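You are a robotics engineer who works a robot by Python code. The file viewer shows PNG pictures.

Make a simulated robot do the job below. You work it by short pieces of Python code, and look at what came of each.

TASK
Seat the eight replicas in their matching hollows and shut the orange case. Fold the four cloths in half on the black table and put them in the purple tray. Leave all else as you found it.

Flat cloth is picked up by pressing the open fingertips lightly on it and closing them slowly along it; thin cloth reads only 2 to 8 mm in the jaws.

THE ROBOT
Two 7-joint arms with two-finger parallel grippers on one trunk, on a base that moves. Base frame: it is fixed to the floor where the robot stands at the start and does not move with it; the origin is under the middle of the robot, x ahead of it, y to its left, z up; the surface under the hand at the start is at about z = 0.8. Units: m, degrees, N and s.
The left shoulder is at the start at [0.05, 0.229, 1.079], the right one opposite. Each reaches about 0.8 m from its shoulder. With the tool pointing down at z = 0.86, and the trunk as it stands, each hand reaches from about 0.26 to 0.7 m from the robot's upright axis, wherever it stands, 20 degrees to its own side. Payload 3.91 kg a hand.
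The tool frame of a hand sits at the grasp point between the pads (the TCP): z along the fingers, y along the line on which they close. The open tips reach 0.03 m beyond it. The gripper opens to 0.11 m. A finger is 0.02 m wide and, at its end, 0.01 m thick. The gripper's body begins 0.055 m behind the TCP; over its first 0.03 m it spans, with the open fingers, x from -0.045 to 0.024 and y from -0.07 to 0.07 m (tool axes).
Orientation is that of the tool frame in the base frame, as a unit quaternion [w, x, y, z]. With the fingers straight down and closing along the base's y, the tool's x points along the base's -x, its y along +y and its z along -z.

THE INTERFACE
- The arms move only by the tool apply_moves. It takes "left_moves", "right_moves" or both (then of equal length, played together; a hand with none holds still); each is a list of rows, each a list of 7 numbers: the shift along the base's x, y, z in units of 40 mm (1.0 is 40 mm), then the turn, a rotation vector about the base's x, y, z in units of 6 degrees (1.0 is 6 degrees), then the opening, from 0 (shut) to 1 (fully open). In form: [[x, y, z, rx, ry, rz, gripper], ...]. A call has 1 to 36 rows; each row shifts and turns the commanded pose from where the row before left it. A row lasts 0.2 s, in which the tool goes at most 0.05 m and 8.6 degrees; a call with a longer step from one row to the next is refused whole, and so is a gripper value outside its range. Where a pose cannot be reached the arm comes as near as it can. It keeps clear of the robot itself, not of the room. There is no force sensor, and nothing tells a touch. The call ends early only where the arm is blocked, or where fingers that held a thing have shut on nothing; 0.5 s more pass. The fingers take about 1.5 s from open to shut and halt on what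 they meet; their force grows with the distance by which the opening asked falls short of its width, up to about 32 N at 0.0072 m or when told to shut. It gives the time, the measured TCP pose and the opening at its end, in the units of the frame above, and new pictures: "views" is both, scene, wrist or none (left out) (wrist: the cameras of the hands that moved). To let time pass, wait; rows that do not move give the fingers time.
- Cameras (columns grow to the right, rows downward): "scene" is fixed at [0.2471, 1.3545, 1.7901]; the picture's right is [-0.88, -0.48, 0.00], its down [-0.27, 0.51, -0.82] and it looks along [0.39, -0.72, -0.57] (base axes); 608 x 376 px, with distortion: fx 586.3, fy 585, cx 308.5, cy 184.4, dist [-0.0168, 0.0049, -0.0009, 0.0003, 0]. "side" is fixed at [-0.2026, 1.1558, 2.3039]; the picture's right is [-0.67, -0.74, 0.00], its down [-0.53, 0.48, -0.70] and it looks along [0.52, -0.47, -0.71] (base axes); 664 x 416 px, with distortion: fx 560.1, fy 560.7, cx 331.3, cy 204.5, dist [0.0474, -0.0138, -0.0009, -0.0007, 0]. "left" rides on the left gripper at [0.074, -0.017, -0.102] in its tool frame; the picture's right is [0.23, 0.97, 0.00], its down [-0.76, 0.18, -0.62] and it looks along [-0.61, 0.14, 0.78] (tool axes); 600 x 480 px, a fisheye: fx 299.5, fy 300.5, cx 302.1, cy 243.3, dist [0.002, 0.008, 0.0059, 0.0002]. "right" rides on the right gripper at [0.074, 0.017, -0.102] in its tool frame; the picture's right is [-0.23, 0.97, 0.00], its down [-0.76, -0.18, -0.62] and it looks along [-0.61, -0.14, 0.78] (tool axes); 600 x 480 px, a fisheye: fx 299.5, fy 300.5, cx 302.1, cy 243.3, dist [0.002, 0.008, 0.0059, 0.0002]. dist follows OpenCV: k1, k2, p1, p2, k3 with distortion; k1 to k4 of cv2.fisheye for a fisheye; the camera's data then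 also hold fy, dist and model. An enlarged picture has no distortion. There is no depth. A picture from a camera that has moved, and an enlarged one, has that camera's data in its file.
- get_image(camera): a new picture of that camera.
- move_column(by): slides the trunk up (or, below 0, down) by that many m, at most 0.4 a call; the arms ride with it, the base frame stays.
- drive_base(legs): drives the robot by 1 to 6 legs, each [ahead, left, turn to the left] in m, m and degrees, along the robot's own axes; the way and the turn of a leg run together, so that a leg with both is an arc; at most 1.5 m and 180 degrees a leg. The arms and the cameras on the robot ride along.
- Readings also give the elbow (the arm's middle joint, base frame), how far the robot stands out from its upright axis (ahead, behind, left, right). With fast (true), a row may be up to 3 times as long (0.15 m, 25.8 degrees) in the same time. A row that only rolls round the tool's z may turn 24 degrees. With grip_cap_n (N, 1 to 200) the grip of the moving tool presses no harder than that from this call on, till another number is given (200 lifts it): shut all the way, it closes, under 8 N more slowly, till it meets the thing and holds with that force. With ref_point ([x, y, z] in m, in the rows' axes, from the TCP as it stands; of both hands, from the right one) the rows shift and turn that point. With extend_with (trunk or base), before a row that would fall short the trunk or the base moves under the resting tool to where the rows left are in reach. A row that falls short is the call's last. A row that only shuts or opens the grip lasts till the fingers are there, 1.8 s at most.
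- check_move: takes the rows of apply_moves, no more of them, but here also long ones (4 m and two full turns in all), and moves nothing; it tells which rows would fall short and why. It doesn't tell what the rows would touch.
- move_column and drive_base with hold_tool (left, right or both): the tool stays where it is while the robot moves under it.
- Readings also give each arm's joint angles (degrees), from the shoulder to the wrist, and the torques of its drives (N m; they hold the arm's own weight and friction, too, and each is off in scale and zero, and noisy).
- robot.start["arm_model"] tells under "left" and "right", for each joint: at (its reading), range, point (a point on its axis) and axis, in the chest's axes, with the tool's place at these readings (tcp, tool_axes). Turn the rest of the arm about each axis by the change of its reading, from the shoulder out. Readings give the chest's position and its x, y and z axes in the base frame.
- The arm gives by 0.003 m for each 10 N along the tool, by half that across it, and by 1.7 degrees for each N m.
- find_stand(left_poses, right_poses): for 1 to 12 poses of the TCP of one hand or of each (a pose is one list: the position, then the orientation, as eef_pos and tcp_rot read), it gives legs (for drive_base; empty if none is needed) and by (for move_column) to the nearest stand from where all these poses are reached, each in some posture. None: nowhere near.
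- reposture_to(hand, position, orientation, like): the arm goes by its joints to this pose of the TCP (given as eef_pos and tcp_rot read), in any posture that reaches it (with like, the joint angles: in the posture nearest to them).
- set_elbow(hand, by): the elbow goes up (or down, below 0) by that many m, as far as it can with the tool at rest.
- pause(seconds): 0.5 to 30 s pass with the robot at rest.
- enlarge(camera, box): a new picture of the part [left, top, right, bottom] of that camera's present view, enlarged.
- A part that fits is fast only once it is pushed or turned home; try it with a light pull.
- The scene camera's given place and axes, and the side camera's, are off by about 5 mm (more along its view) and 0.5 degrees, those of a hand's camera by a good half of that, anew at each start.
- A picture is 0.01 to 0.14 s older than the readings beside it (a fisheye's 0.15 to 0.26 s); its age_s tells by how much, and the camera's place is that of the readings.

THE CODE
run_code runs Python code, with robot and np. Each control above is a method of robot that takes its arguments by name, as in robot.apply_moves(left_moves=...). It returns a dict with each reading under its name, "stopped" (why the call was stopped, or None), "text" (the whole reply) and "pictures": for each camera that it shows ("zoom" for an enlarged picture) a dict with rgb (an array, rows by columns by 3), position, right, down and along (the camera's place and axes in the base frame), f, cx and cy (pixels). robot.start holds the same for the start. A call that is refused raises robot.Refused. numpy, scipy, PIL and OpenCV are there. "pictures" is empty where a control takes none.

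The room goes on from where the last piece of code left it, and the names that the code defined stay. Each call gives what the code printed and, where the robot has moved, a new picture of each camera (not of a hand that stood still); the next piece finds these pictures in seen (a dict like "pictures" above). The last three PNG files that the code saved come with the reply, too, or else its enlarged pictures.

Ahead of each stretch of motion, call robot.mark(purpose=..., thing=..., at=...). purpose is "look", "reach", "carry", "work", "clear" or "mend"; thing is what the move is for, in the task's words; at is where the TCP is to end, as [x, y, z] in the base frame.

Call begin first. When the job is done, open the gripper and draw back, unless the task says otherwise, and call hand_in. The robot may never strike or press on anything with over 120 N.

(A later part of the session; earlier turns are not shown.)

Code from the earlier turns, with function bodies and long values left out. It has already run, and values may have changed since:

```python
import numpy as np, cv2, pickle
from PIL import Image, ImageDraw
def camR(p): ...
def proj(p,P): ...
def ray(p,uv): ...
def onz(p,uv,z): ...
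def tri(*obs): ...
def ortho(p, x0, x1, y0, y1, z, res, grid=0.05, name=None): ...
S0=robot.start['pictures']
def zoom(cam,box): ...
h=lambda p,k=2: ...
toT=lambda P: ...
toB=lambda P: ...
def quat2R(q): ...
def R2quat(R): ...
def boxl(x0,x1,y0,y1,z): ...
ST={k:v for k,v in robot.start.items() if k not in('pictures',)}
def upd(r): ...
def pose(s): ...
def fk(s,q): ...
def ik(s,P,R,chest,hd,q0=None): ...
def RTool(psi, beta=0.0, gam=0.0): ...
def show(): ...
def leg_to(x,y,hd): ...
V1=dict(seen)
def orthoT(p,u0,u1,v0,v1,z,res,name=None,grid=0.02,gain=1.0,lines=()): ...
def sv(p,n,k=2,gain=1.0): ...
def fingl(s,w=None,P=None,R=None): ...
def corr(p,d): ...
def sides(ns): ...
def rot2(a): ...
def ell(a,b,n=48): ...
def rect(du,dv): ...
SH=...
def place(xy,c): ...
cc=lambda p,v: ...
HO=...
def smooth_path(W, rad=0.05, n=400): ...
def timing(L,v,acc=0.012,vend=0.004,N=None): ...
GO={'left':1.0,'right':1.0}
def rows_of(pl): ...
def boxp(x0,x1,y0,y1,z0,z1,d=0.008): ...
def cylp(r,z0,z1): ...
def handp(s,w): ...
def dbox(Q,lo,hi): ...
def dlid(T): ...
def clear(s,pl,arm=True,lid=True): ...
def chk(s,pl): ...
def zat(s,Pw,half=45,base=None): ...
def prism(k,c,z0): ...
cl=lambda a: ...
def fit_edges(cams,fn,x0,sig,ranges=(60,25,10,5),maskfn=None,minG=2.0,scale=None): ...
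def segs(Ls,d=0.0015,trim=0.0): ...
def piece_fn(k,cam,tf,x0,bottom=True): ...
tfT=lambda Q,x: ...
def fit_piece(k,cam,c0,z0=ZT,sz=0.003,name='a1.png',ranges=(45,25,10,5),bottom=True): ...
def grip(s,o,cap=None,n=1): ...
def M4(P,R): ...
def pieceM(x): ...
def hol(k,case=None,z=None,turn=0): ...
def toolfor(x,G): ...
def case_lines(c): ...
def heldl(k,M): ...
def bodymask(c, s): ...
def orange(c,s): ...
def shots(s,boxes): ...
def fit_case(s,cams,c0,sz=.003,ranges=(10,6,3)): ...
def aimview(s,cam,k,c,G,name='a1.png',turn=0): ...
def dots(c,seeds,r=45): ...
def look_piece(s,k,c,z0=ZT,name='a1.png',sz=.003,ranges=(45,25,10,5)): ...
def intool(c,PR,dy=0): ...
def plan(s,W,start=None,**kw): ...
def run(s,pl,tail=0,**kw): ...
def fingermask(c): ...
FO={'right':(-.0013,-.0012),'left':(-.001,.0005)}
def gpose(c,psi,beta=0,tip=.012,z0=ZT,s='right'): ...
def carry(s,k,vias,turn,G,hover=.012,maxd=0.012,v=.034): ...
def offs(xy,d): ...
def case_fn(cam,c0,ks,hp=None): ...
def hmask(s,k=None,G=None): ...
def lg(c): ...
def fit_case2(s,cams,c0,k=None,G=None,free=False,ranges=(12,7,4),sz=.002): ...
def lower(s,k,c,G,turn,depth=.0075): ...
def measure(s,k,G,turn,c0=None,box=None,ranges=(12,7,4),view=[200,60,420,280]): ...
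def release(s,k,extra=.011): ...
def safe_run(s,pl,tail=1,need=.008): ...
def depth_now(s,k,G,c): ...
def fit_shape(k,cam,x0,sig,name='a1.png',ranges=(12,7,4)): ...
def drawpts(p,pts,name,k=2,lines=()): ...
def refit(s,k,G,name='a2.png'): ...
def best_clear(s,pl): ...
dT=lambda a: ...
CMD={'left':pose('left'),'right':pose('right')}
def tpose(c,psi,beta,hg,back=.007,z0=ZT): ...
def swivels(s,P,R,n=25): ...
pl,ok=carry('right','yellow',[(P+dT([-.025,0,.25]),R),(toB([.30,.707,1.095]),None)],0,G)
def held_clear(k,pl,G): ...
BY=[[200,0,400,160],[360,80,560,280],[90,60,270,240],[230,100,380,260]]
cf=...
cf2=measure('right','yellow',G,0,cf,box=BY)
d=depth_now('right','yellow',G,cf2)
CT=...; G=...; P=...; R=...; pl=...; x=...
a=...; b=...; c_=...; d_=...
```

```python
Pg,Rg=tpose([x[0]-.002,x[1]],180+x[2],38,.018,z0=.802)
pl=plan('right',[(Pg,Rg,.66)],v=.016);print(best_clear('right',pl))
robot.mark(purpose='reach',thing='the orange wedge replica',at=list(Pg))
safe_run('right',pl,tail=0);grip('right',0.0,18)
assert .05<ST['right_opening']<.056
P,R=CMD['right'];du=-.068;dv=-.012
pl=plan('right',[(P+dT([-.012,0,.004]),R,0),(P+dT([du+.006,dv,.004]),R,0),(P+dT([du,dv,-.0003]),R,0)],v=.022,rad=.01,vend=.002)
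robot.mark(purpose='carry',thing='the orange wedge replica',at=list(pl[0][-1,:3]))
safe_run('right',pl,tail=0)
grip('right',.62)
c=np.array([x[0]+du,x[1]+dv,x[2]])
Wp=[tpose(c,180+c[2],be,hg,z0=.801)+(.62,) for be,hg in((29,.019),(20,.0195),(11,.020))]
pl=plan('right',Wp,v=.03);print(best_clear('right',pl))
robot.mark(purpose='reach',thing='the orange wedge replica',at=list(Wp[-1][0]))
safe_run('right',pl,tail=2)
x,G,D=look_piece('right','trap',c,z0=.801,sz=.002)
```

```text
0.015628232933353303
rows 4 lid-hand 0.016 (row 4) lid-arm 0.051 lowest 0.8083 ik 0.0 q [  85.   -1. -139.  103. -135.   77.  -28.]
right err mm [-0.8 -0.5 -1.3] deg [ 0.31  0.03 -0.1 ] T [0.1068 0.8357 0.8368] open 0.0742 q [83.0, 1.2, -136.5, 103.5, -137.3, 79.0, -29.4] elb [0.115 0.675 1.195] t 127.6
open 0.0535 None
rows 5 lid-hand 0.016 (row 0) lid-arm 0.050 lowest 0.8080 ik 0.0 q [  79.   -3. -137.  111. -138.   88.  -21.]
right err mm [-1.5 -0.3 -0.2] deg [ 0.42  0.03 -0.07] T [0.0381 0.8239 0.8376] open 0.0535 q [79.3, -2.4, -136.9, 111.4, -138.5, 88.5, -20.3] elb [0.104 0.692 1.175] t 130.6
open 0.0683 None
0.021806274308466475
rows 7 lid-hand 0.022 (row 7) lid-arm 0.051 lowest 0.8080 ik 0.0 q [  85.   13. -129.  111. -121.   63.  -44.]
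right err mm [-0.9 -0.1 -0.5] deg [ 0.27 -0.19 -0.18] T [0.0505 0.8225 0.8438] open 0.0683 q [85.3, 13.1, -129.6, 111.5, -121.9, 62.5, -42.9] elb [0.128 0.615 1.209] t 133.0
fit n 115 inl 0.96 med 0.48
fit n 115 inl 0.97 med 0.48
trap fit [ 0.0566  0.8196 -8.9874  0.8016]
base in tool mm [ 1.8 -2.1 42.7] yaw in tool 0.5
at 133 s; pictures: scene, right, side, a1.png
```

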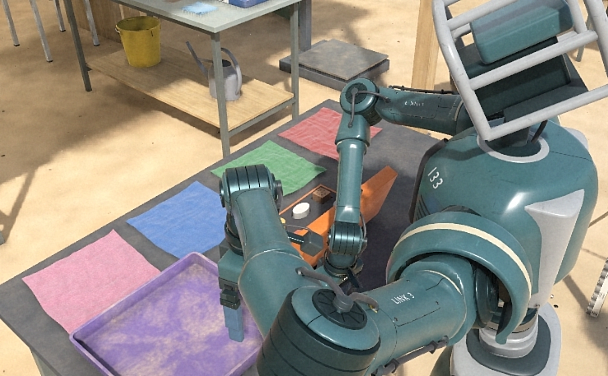

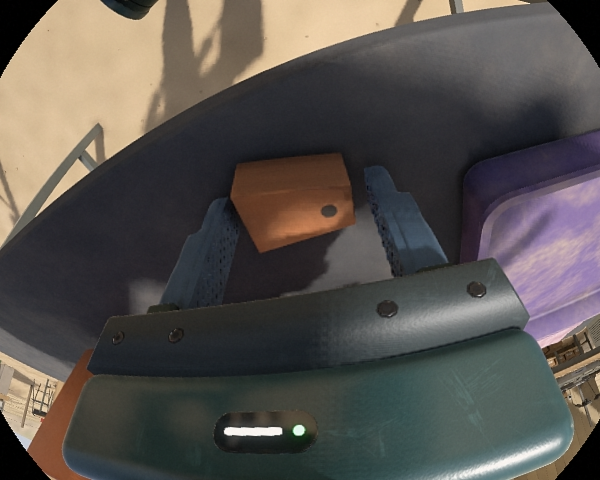

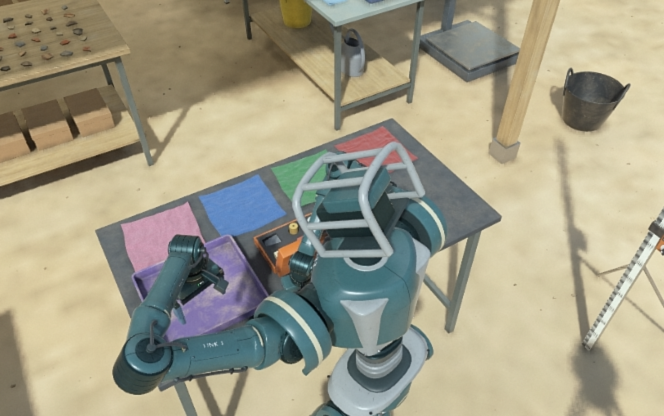

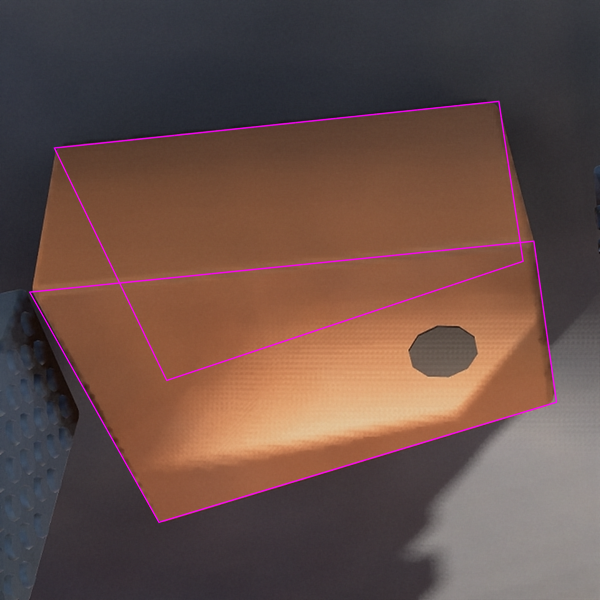

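```python
SH['trap']=(SH['trap'][0]*1.008,.0267)
grip('right',0.0,18)
xg,G,D=look_piece('right','trap',x[:3],.801,sz=.001,ranges=(20,10,5),name='a2.png')
P,R=CMD['right']
pl,ok=carry('right','trap',[(P+dT([-.03,0,.25]),R),(toB([.305,.795,1.095]),None)],0,G)
print(best_clear('right',pl),held_clear('trap',pl,G))
BT=[[200,0,400,160],[340,20,500,260],[90,60,270,240],[220,100,380,260]]
if ok and min(best_clear('right',pl),held_clear('trap',pl,G))>.015:
    robot.mark(purpose='carry',thing='the orange wedge replica',at=list(pl[0][-1,:3]-[0,0,.02]))
    run('right',pl,tail=2);G=refit('right','trap',G,'a3.png');cf=measure('right','trap',G,0,box=BT,view=[140,20,430,300])
```

```text
open 0.0535 None
fit n 89 inl 0.96 med 0.10
fit n 89 inl 0.96 med 0.09
trap fit [ 0.0571  0.8203 -9.5483  0.8012]
base in tool mm [ 1.5 -1.2 43.1] yaw in tool -0.0
rows 25 lid-hand 0.019 (row 2) lid-arm 0.051 lowest 0.8130 ik 0.0 q [  85.   23. -116.   71.  -97.   57. -110.]
every row is in reach
0.019167347697380575 0.042233649012870245
right err mm [-1.  -0.5 -1.2] deg [ 0.32 -0.1  -0.24] T [0.2988 0.7903 0.8813] open 0.0535 q [84.4, 23.5, -116.3, 72.1, -97.9, 56.6, -108.8] elb [0.129 0.561 1.211] t 139.7
fit n 88 inl 0.98 med 0.42
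refit d [-0.13 -0.04 -0.2  -0.08]
fit n 178 inl 0.96 med 0.07
case [ 0.268   0.6611 -0.7328  0.8303] d mm [-0.1  0.6 -0.1  2.3]
piece-hollow mm [-1.  -0.9  8.4] yaw -0.4 tilt [-0.1 -0.3]
at 140 s; pictures: scene, right, side, a2.png, a3.png, a1.png
```

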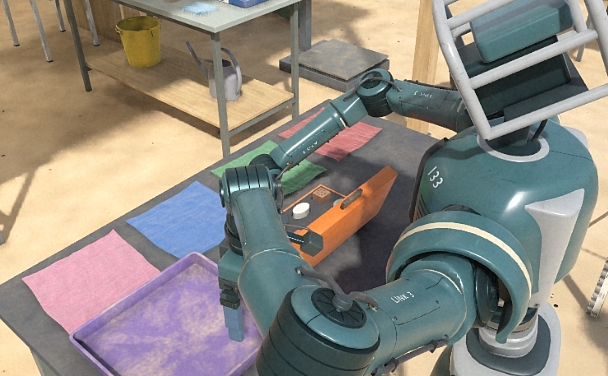

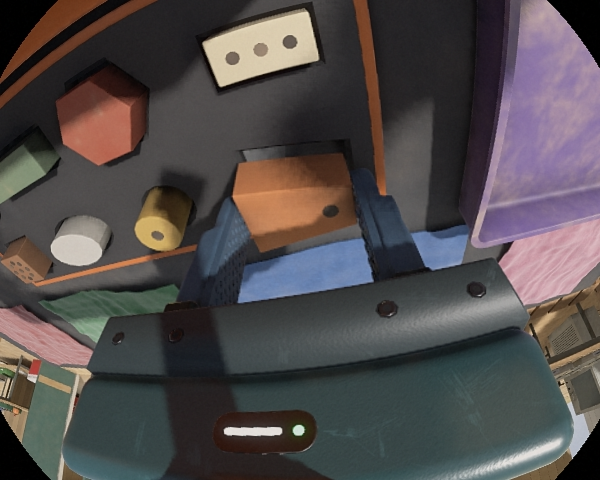

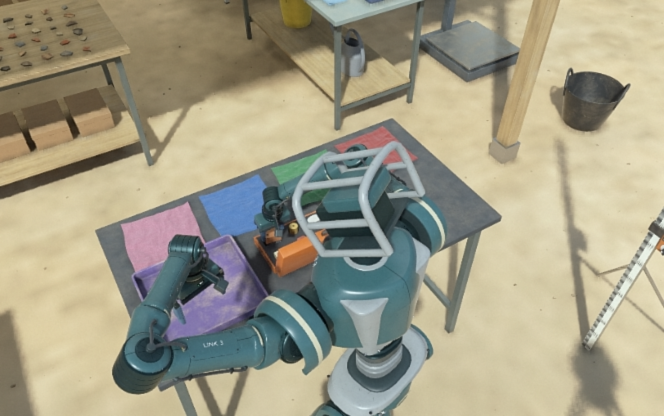

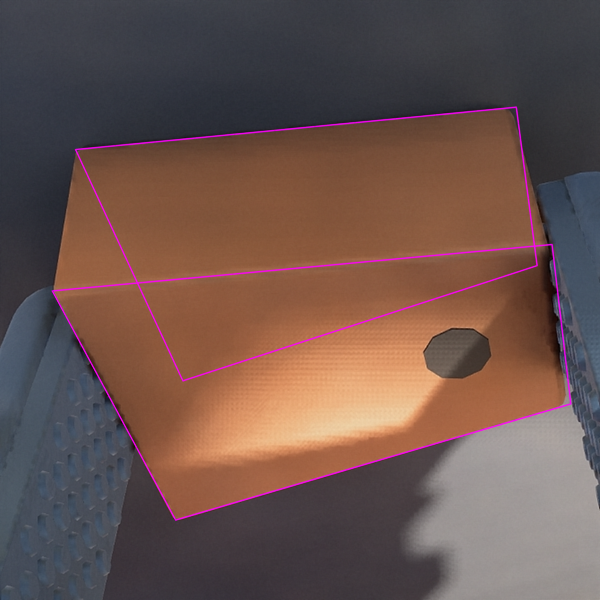

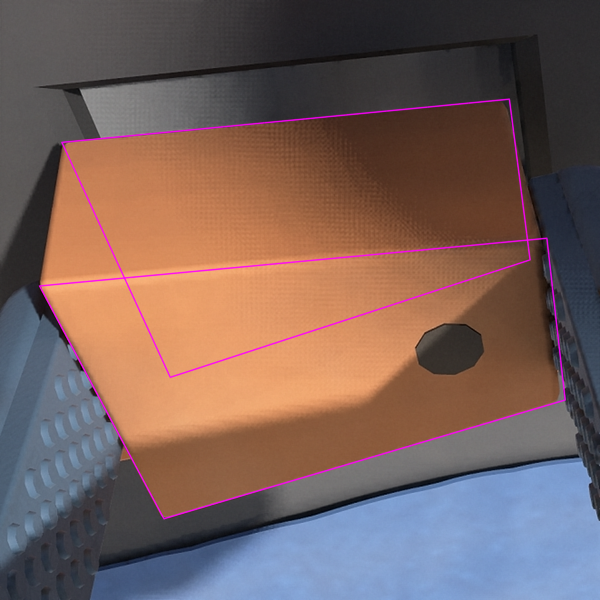

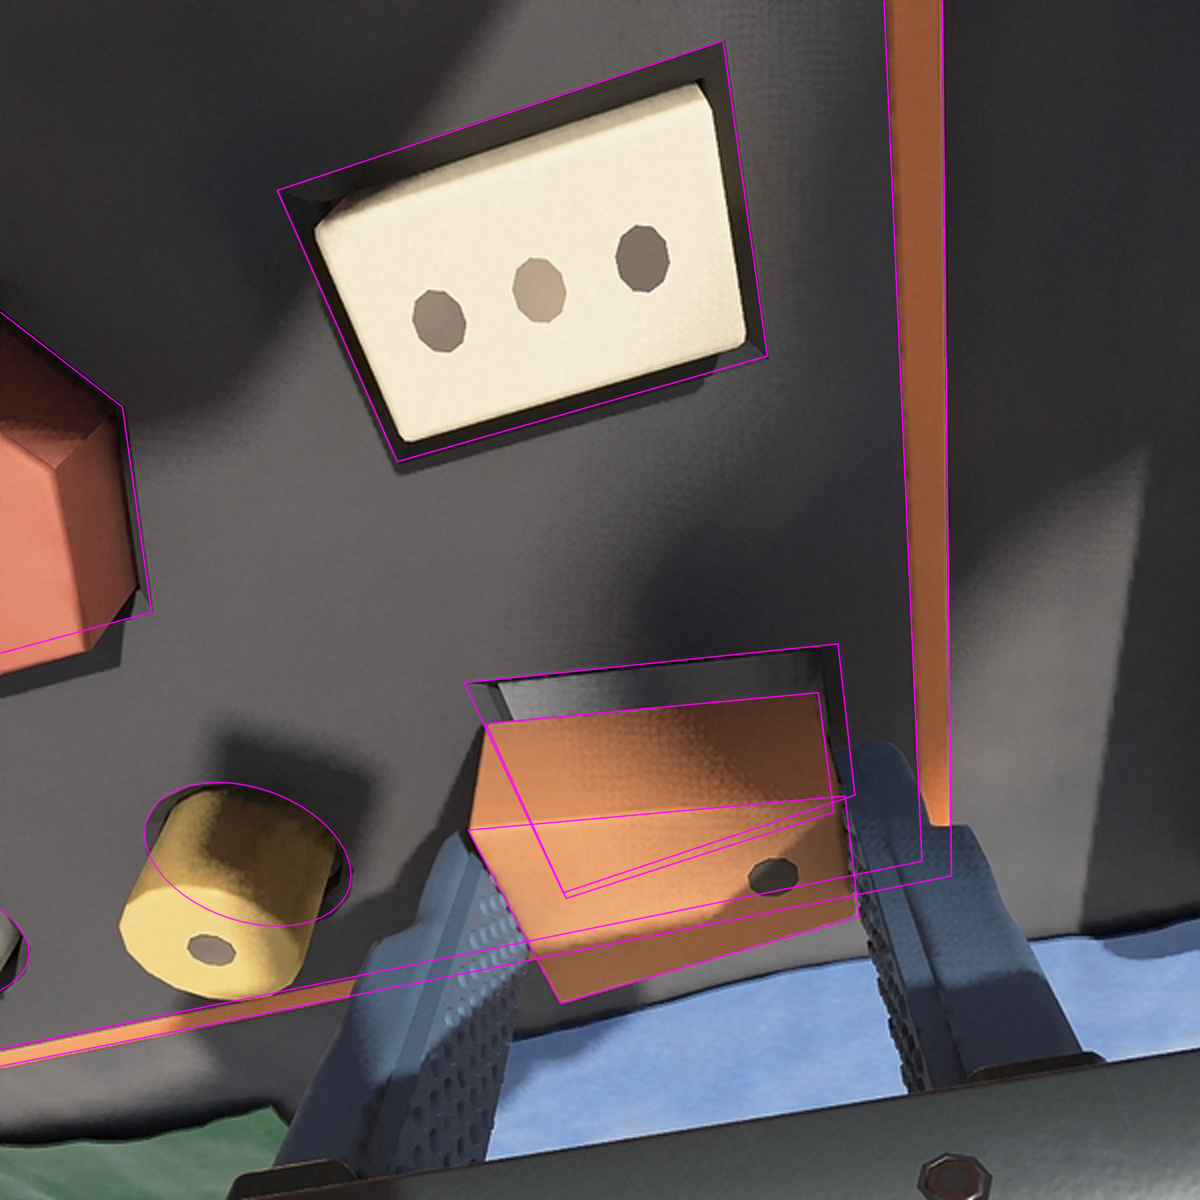

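```python
lower('right','trap',cf,G,0,depth=.0088);cf2=measure('right','trap',G,0,cf,box=BT)
d=depth_now('right','trap',G,cf2);print('depth',d)
if d<-.006:
    release('right','trap',.010)
    P,R=CMD['right']
    pl=plan('right',[(P+dT([0,0,.10]),R,GO['right']),(toB([.275,.69,1.075]),RTool(180,5),.5)],rad=[.05])
    robot.mark(purpose='reach',thing='the lid of the orange case',at=list(pl[0][-1,:3]))
    safe_run('right',pl,tail=2)
    cams=shots('right',[[140,20,320,200],[280,20,460,200]])
    sv(cams[1],'a2.png',2,1.3);sv(cams[2],'a3.png',2,1.3)
```

```text
right err mm [-2.1  0.   0.4] deg [ 0.28 -0.1   0.08] T [0.2984 0.7917 0.8652] open 0.0535 q [82.4, 22.4, -116.5, 69.8, -98.3, 55.1, -109.7] elb [0.127 0.566 1.2  ] t 140.8
torques [14.77, 0.54, 4.48, -0.75, -0.25, -0.03, 0.05]
fit n 106 inl 0.99 med 0.03
case [ 0.268   0.6609 -0.7391  0.829 ] d mm [-0.2  0.4 -0.1  1. ]
piece-hollow mm [-1.5  0.7 -6.4] yaw 0.1 tilt [-0.1 -0.3]
depth -0.006432467018677612
open 0.0634 [0.299  0.7912 0.8641]
rows 11 lid-hand 0.038 (row 0) lid-arm 0.091 lowest 0.8336 ik 0.0 q [ 106.   45. -110.   93.  -83.   79. -120.]
right err mm [-1.4 -0.4 -0.5] deg [ 0.16 -0.05 -0.18] T [0.2736 0.6896 1.0745] open 0.0545 q [107.0, 46.1, -110.9, 93.4, -83.0, 78.4, -119.5] elb [0.09  0.443 1.307] t 144.3
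at 144 s; pictures: scene, right, side, a1.png, a2.png, a3.png
```

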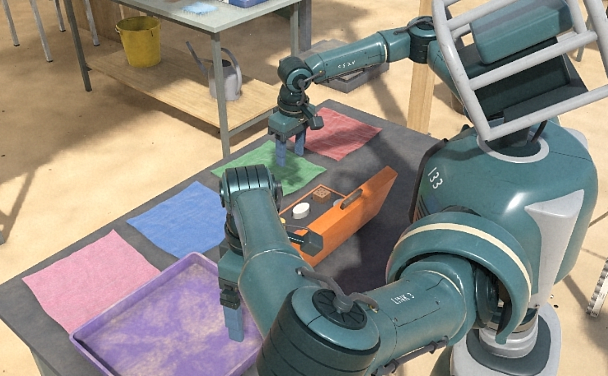

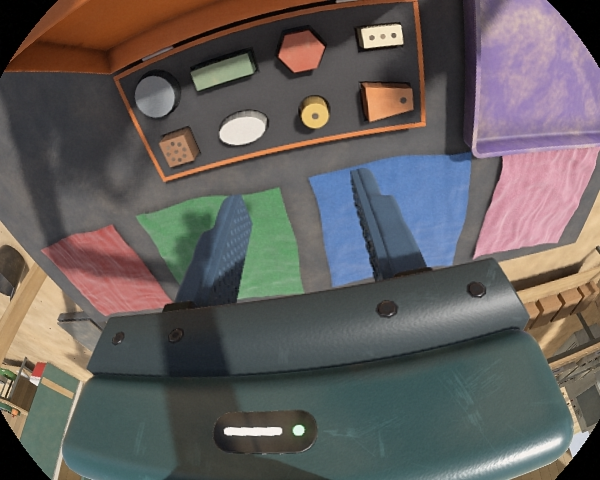

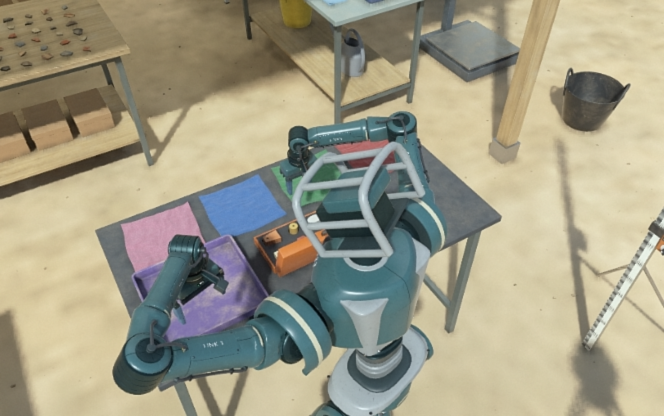

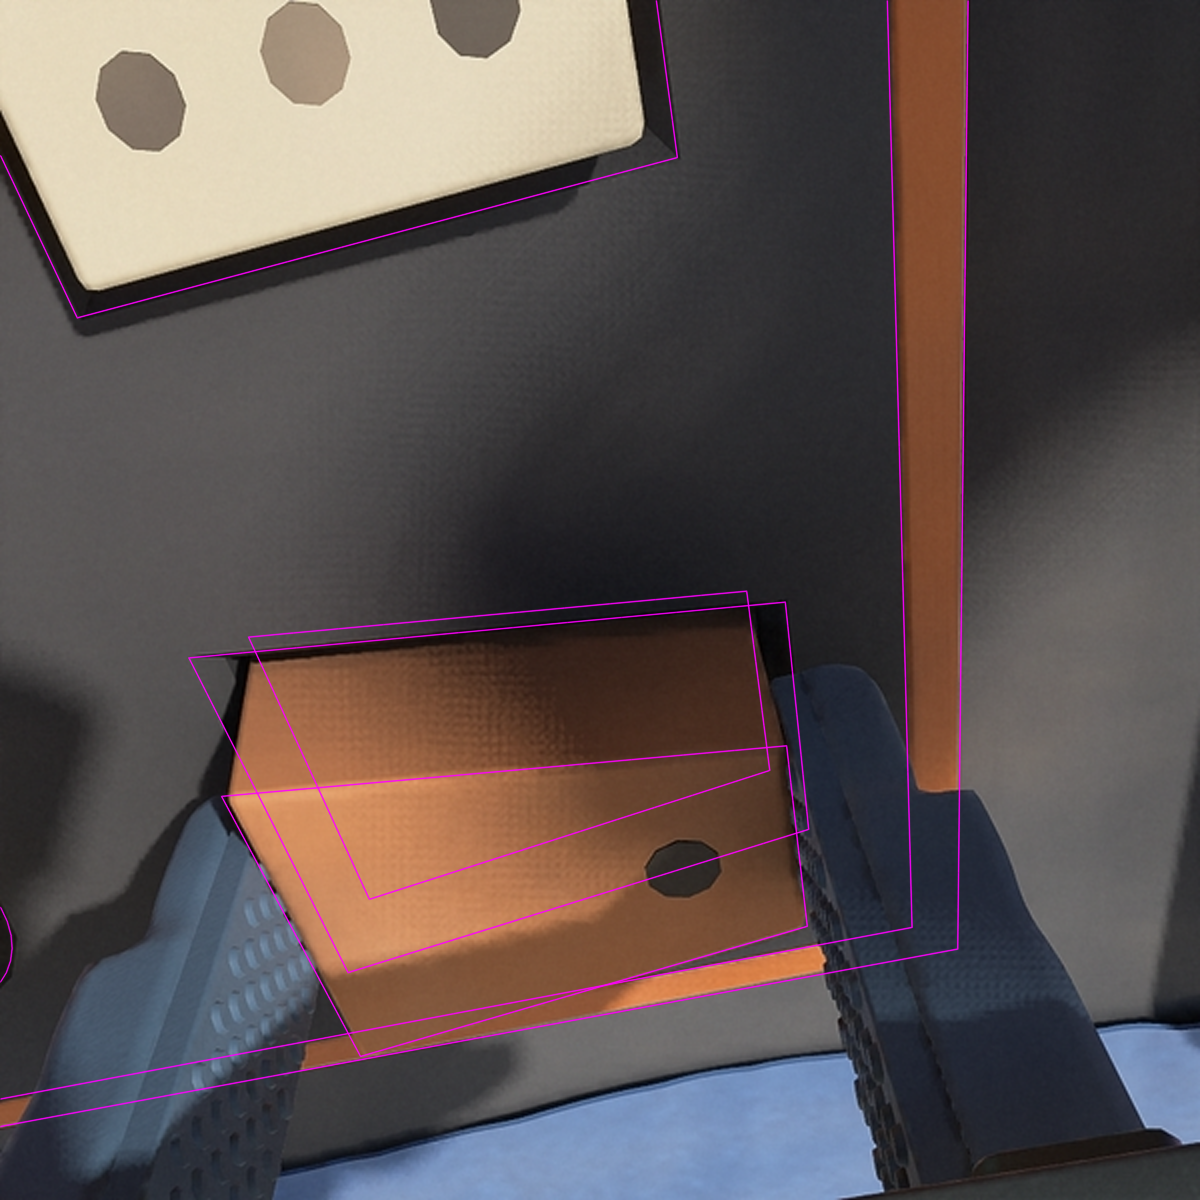

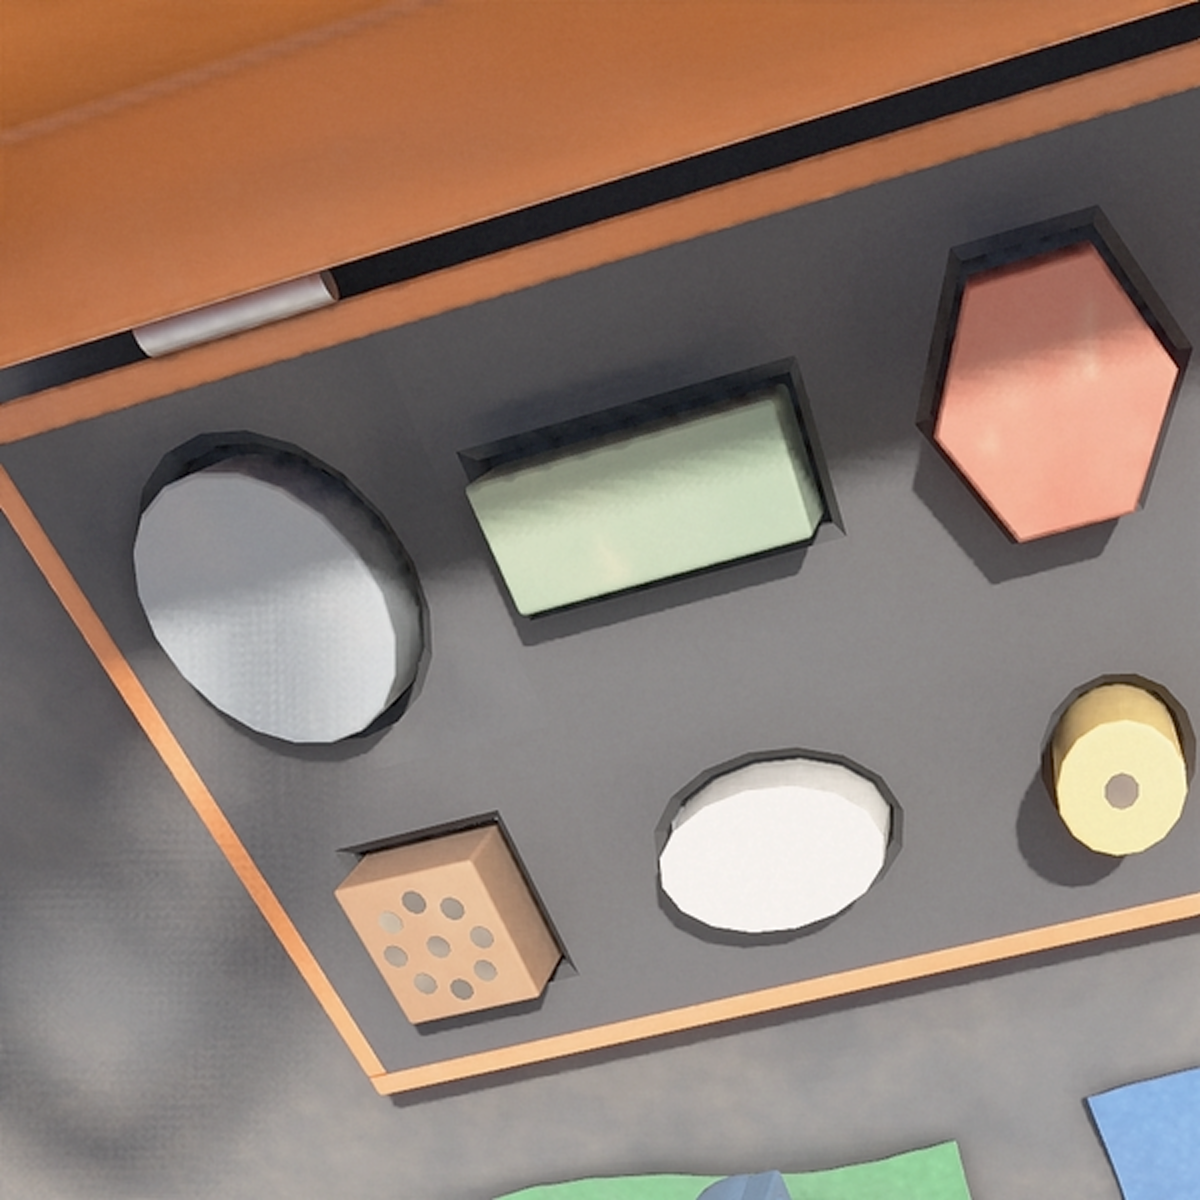

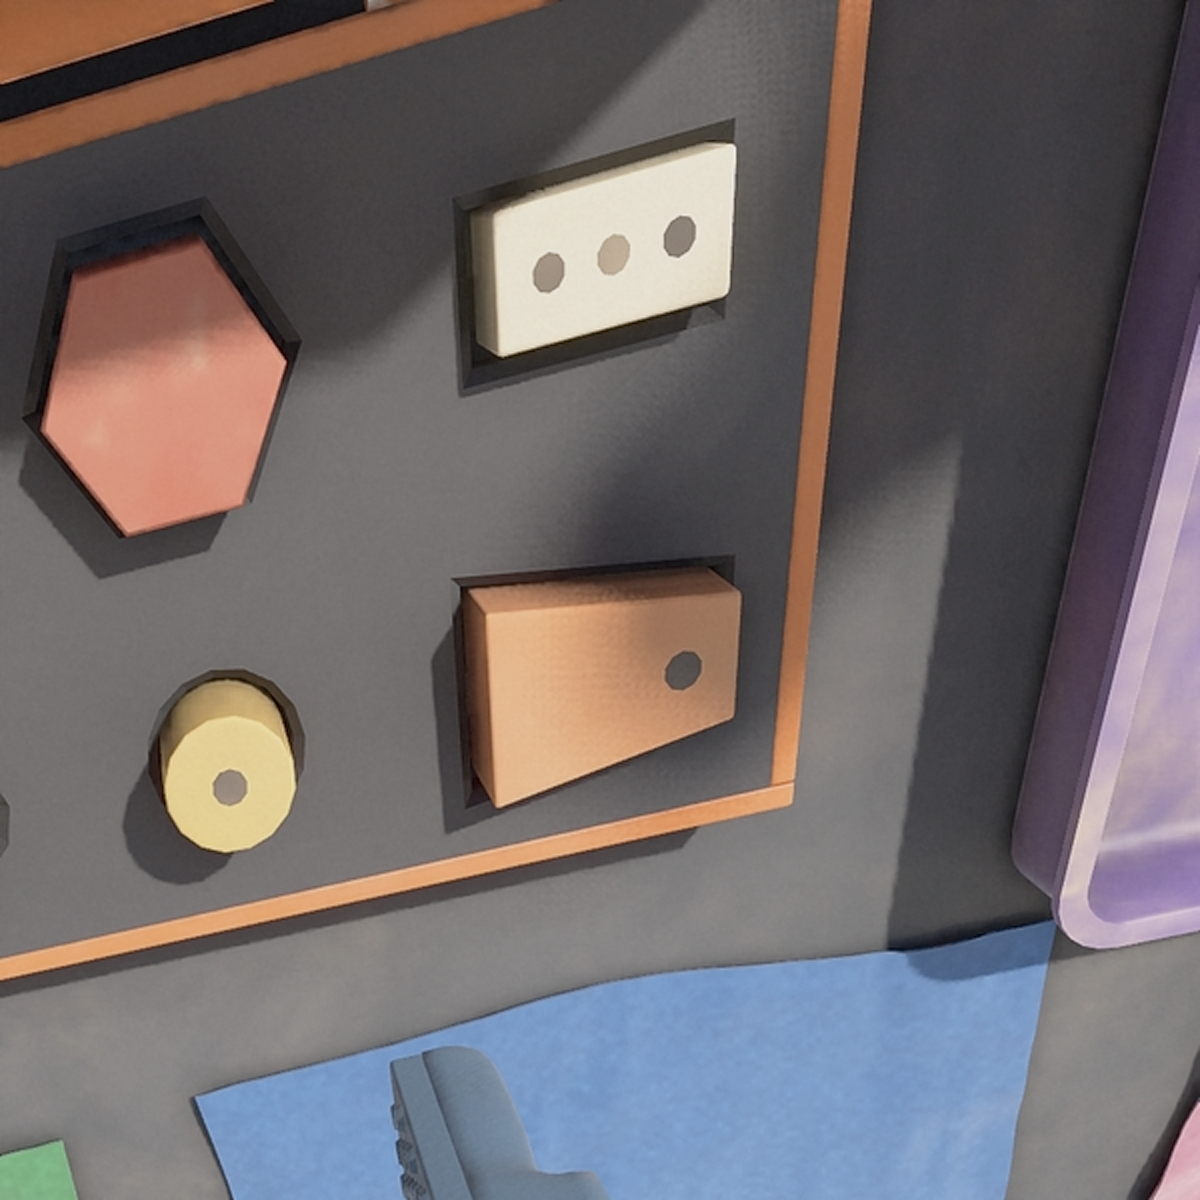

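```python
cs=fit_case('right',cams,CT,ranges=(14,8,4))
L=[]
for k in HO:
    c=cams[2] if HO[k][1]>0 else cams[1]
    hx=hol(k,cs[:3],cs[3]-.0085);fn,geo=piece_fn(k,c,tfT,hx,bottom=False)
    def fn2(x,k=k):
        t=prism(k,x[:3],x[3])[1];n=len(t);return segs([(t[i],t[(i+1)%n],1 if n>8 else 14) for i in range(n)],trim=.002)
    x=fit_edges(lg(c),fn2,hx,[.001,.001,1,.005],(7,4),scale=np.array([1e-3,1e-3,1,1e-3]));print(k,((x-hol(k,cs[:3],cs[3]))*[1000,1000,1,1000]).round(1))
    L.append(cl(prism(k,hx[:3],hx[3])[1]))
drawpts(cams[2],[],'a1.png',2,L)
H1=zoom('scene',[320,165,400,225]);sv(H1,'a2.png',2)
CL=[zoom('right',[300,140,500,280]),zoom('right',[450,120,600,280]),zoom('right',[120,160,320,310]),zoom('right',[30,200,190,330])];CLfull=cams[0]
```

```text
fit n 651 inl 1.00 med 0.08
case [ 0.2676  0.6602 -0.8927  0.8269] d mm [ 0.9 -6.  -0.4 -1.1]
fit n 56 inl 1.00 med 0.05
brown [-0.5  0.8 -0.6 -6. ]
fit n 48 inl 0.98 med 0.10
oval [-1.   1.2  0.1 -5.7]
fit n 48 inl 0.98 med 0.09
yellow [-1.9  0.3  0.  -5.1]
fit n 56 inl 1.00 med 0.21
trap [-1.4  0.3  0.1 -6.8]
fit n 48 inl 1.00 med 0.15
grey [ 0.3  0.8 -0.  -5.7]
fit n 56 inl 1.00 med 0.09
green [-0.6  1.5  0.2 -1.9]
fit n 84 inl 1.00 med 0.29
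hex [ 0.7  0.5  0.3 -8.8]
fit n 56 inl 0.98 med 0.43
domino [-1.6  1.3  0.1 -7.2]
at 144 s; pictures: a1.png, a2.png
```

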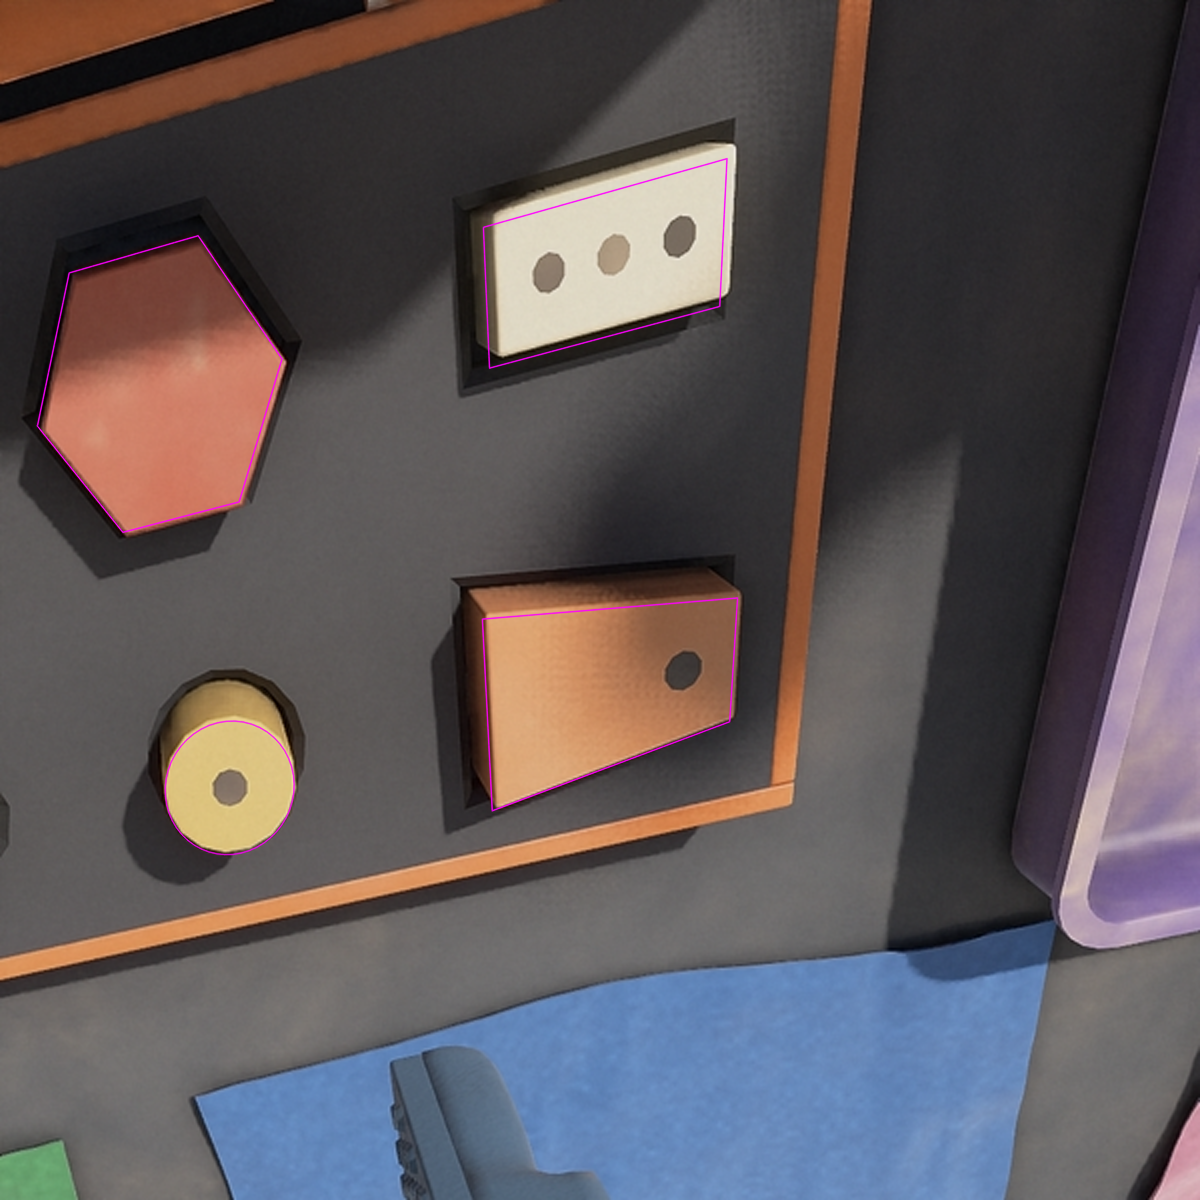

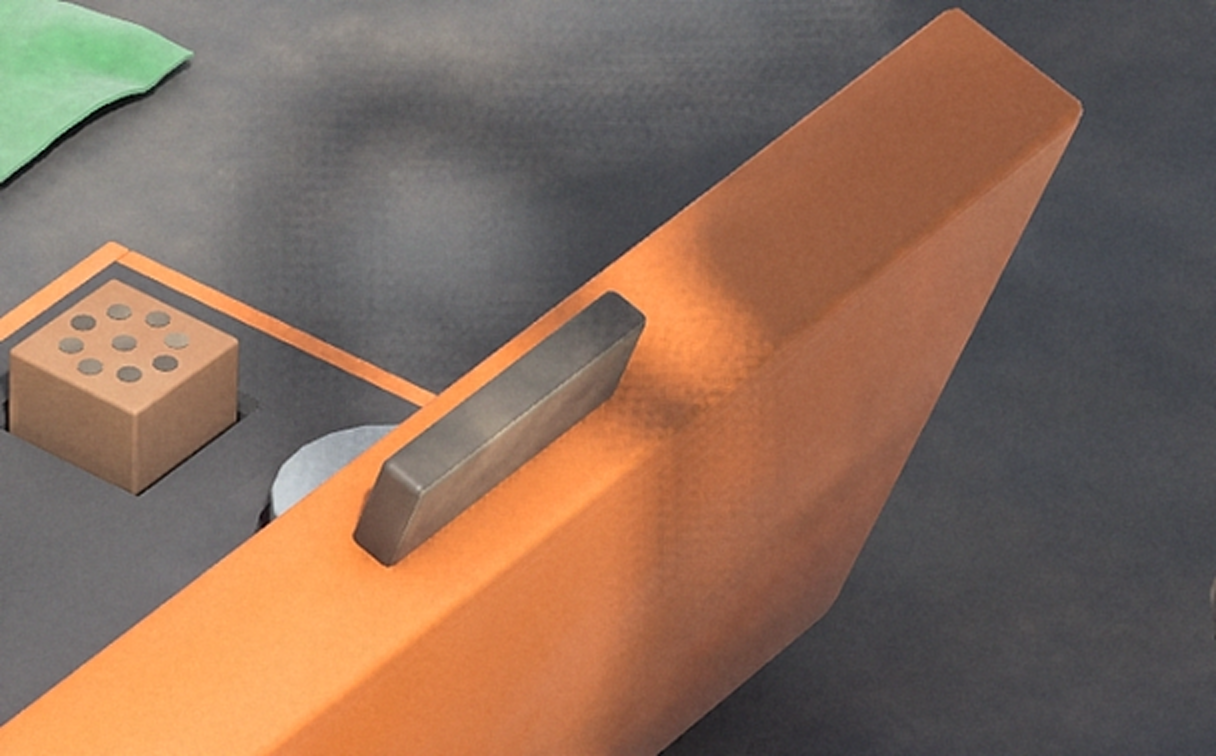

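```python
CT=np.array([.268,.661,-.75,.829])
def lidpt(e1,e2,v,ang,c=None):
    c=CT if c is None else c;a=np.radians(ang)
    u=-.083+e1*np.cos(a)-e2*np.sin(a);z=c[3]+.0005+e1*np.sin(a)+e2*np.cos(a)
    return toB(np.r_[place(np.array([u,v]),c),z])
def lidpose(ang,beta,c=None,e1=.178,e2=.017):
    c=CT if c is None else c;R=RTool(180+c[2],beta);return lidpt(e1,e2,0,ang,c)-R@[FO['right'][0],FO['right'][1],.025],R
def lid_lines(ang,c=None):
    return [cl(np.array([lidpt(e1,e2,v,ang,c) for e2,v in((a,-w),(b,-w),(b,w),(a,w))])) for e1,a,b,w in((.164,.001,.033,.1787),(.186,.012,.022,.0355),(.164,.012,.022,.0355))]
Pg,Rg=lidpose(108,18)
pl=plan('right',[(toB([.15,.664,1.085]),RTool(180,12),.85),(Pg-Rg[:,2]*.035,Rg,.85)],rad=[.04]);print(best_clear('right',pl))
robot.mark(purpose='reach',thing='the lid of the orange case',at=list(Pg))
safe_run('right',pl,tail=2)
D=zoom('right',[200,90,400,290]);drawpts(D,[],'a1.png',2,lid_lines(108))
```

```text
0.014997997624884985
rows 9 lid-hand 0.015 (row 9) lid-arm 0.190 lowest 1.0186 ik 0.0 q [ 110.   62. -116.  143. -109.   80.  -81.]
right err mm [-1.   0.6 -0.7] deg [ 0.16  0.32 -0.12] T [0.0931 0.665  1.0495] open 0.0937 q [111.2, 62.0, -117.2, 143.7, -108.7, 79.3, -80.8] elb [0.04  0.372 1.297] t 146.6
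at 147 s; pictures: scene, right, side, a1.png
```

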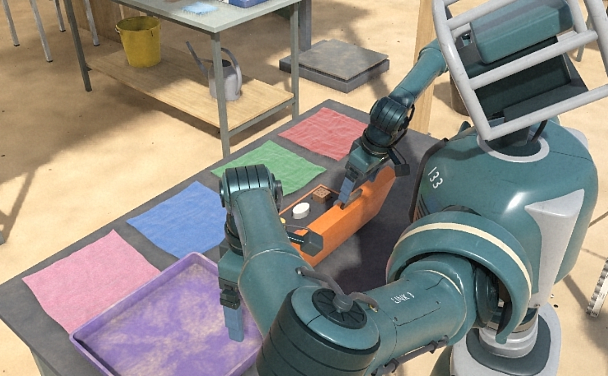

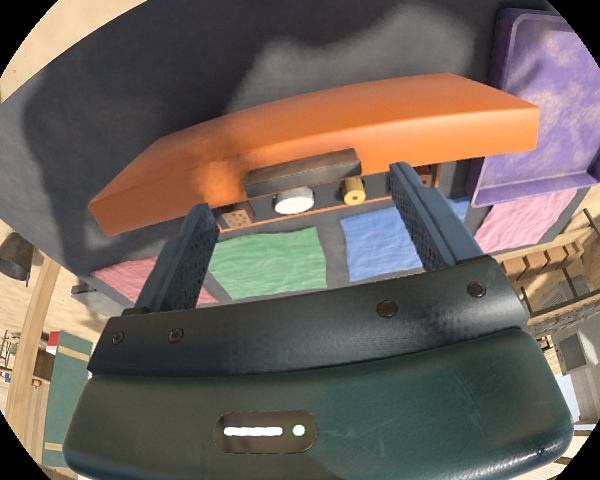

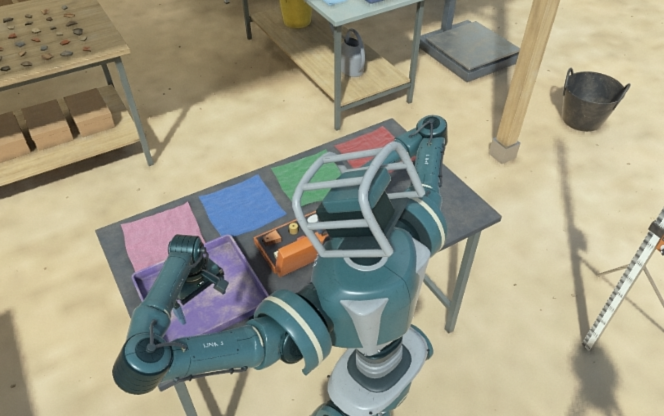

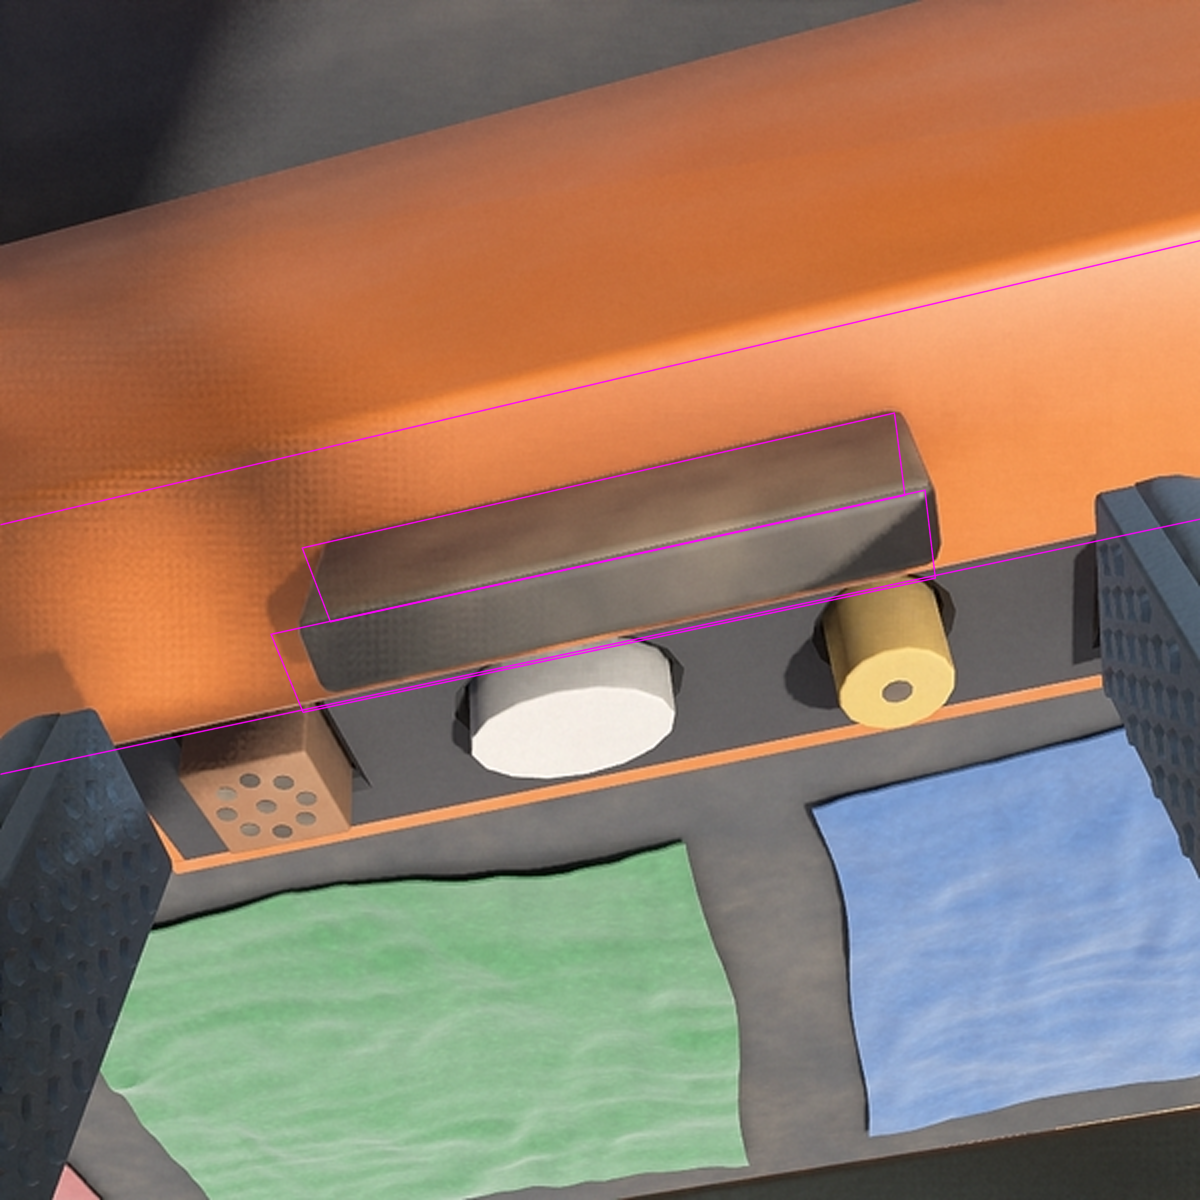

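```python
cL=CT+[-.0005,.002,0,0]
Pg,Rg=lidpose(108,18,cL)
robot.mark(purpose='reach',thing='the lid of the orange case',at=list(Pg))
safe_run('right',plan('right',[(Pg,Rg,.76)],v=.015),tail=0);grip('right',0.0,12)
assert .064<ST['right_opening']<.074
angs=np.linspace(108,5,40)[1:]
Wp=[lidpose(a,18-20*(108-a)/108,cL+(CT-cL)*(108-a)/108*.6)+(0,) for a in angs]
pl=plan('right',Wp,v=.018,rad=0,acc=.005,vend=.003)
t=robot.check_move(right_moves=rows_of(pl))['text'];print(len(pl[0]),t)
if 'every row' in t:
    robot.mark(purpose='work',thing='the lid of the orange case',at=list(Wp[-1][0]))
    run('right',pl,tail=2);print(ST['right_joint torques'])
    D=zoom('right',[180,70,420,310]);drawpts(D,[],'a1.png',2,lid_lines(5,cL))
```

```text
rows 4 lid-hand -0.002 (row 4) lid-arm 0.155 lowest 0.9853 ik 0.0 q [ 106.   60. -120.  140. -116.   76.  -80.]
right err mm [-1.7  0.3 -0.3] deg [ 0.29  0.09 -0.11] T [0.1027 0.6666 1.0166] open 0.0838 q [105.7, 60.7, -119.9, 141.0, -116.2, 76.2, -79.7] elb [0.048 0.378 1.283] t 147.9
open 0.07 None
23 every row is in reach
right err mm [-0.5  0.4 -0.4] deg [-0.1  -0.16 -0.01] T [0.3593 0.6622 0.8866] open 0.07 q [81.7, 29.7, -112.3, 49.1, -77.2, 66.3, -146.0] elb [0.122 0.528 1.198] t 154.5
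[14.48, 2.13, 3.92, -0.65, 0.3, 0.3, -0.09]
at 155 s; pictures: scene, right, side, a1.png
```

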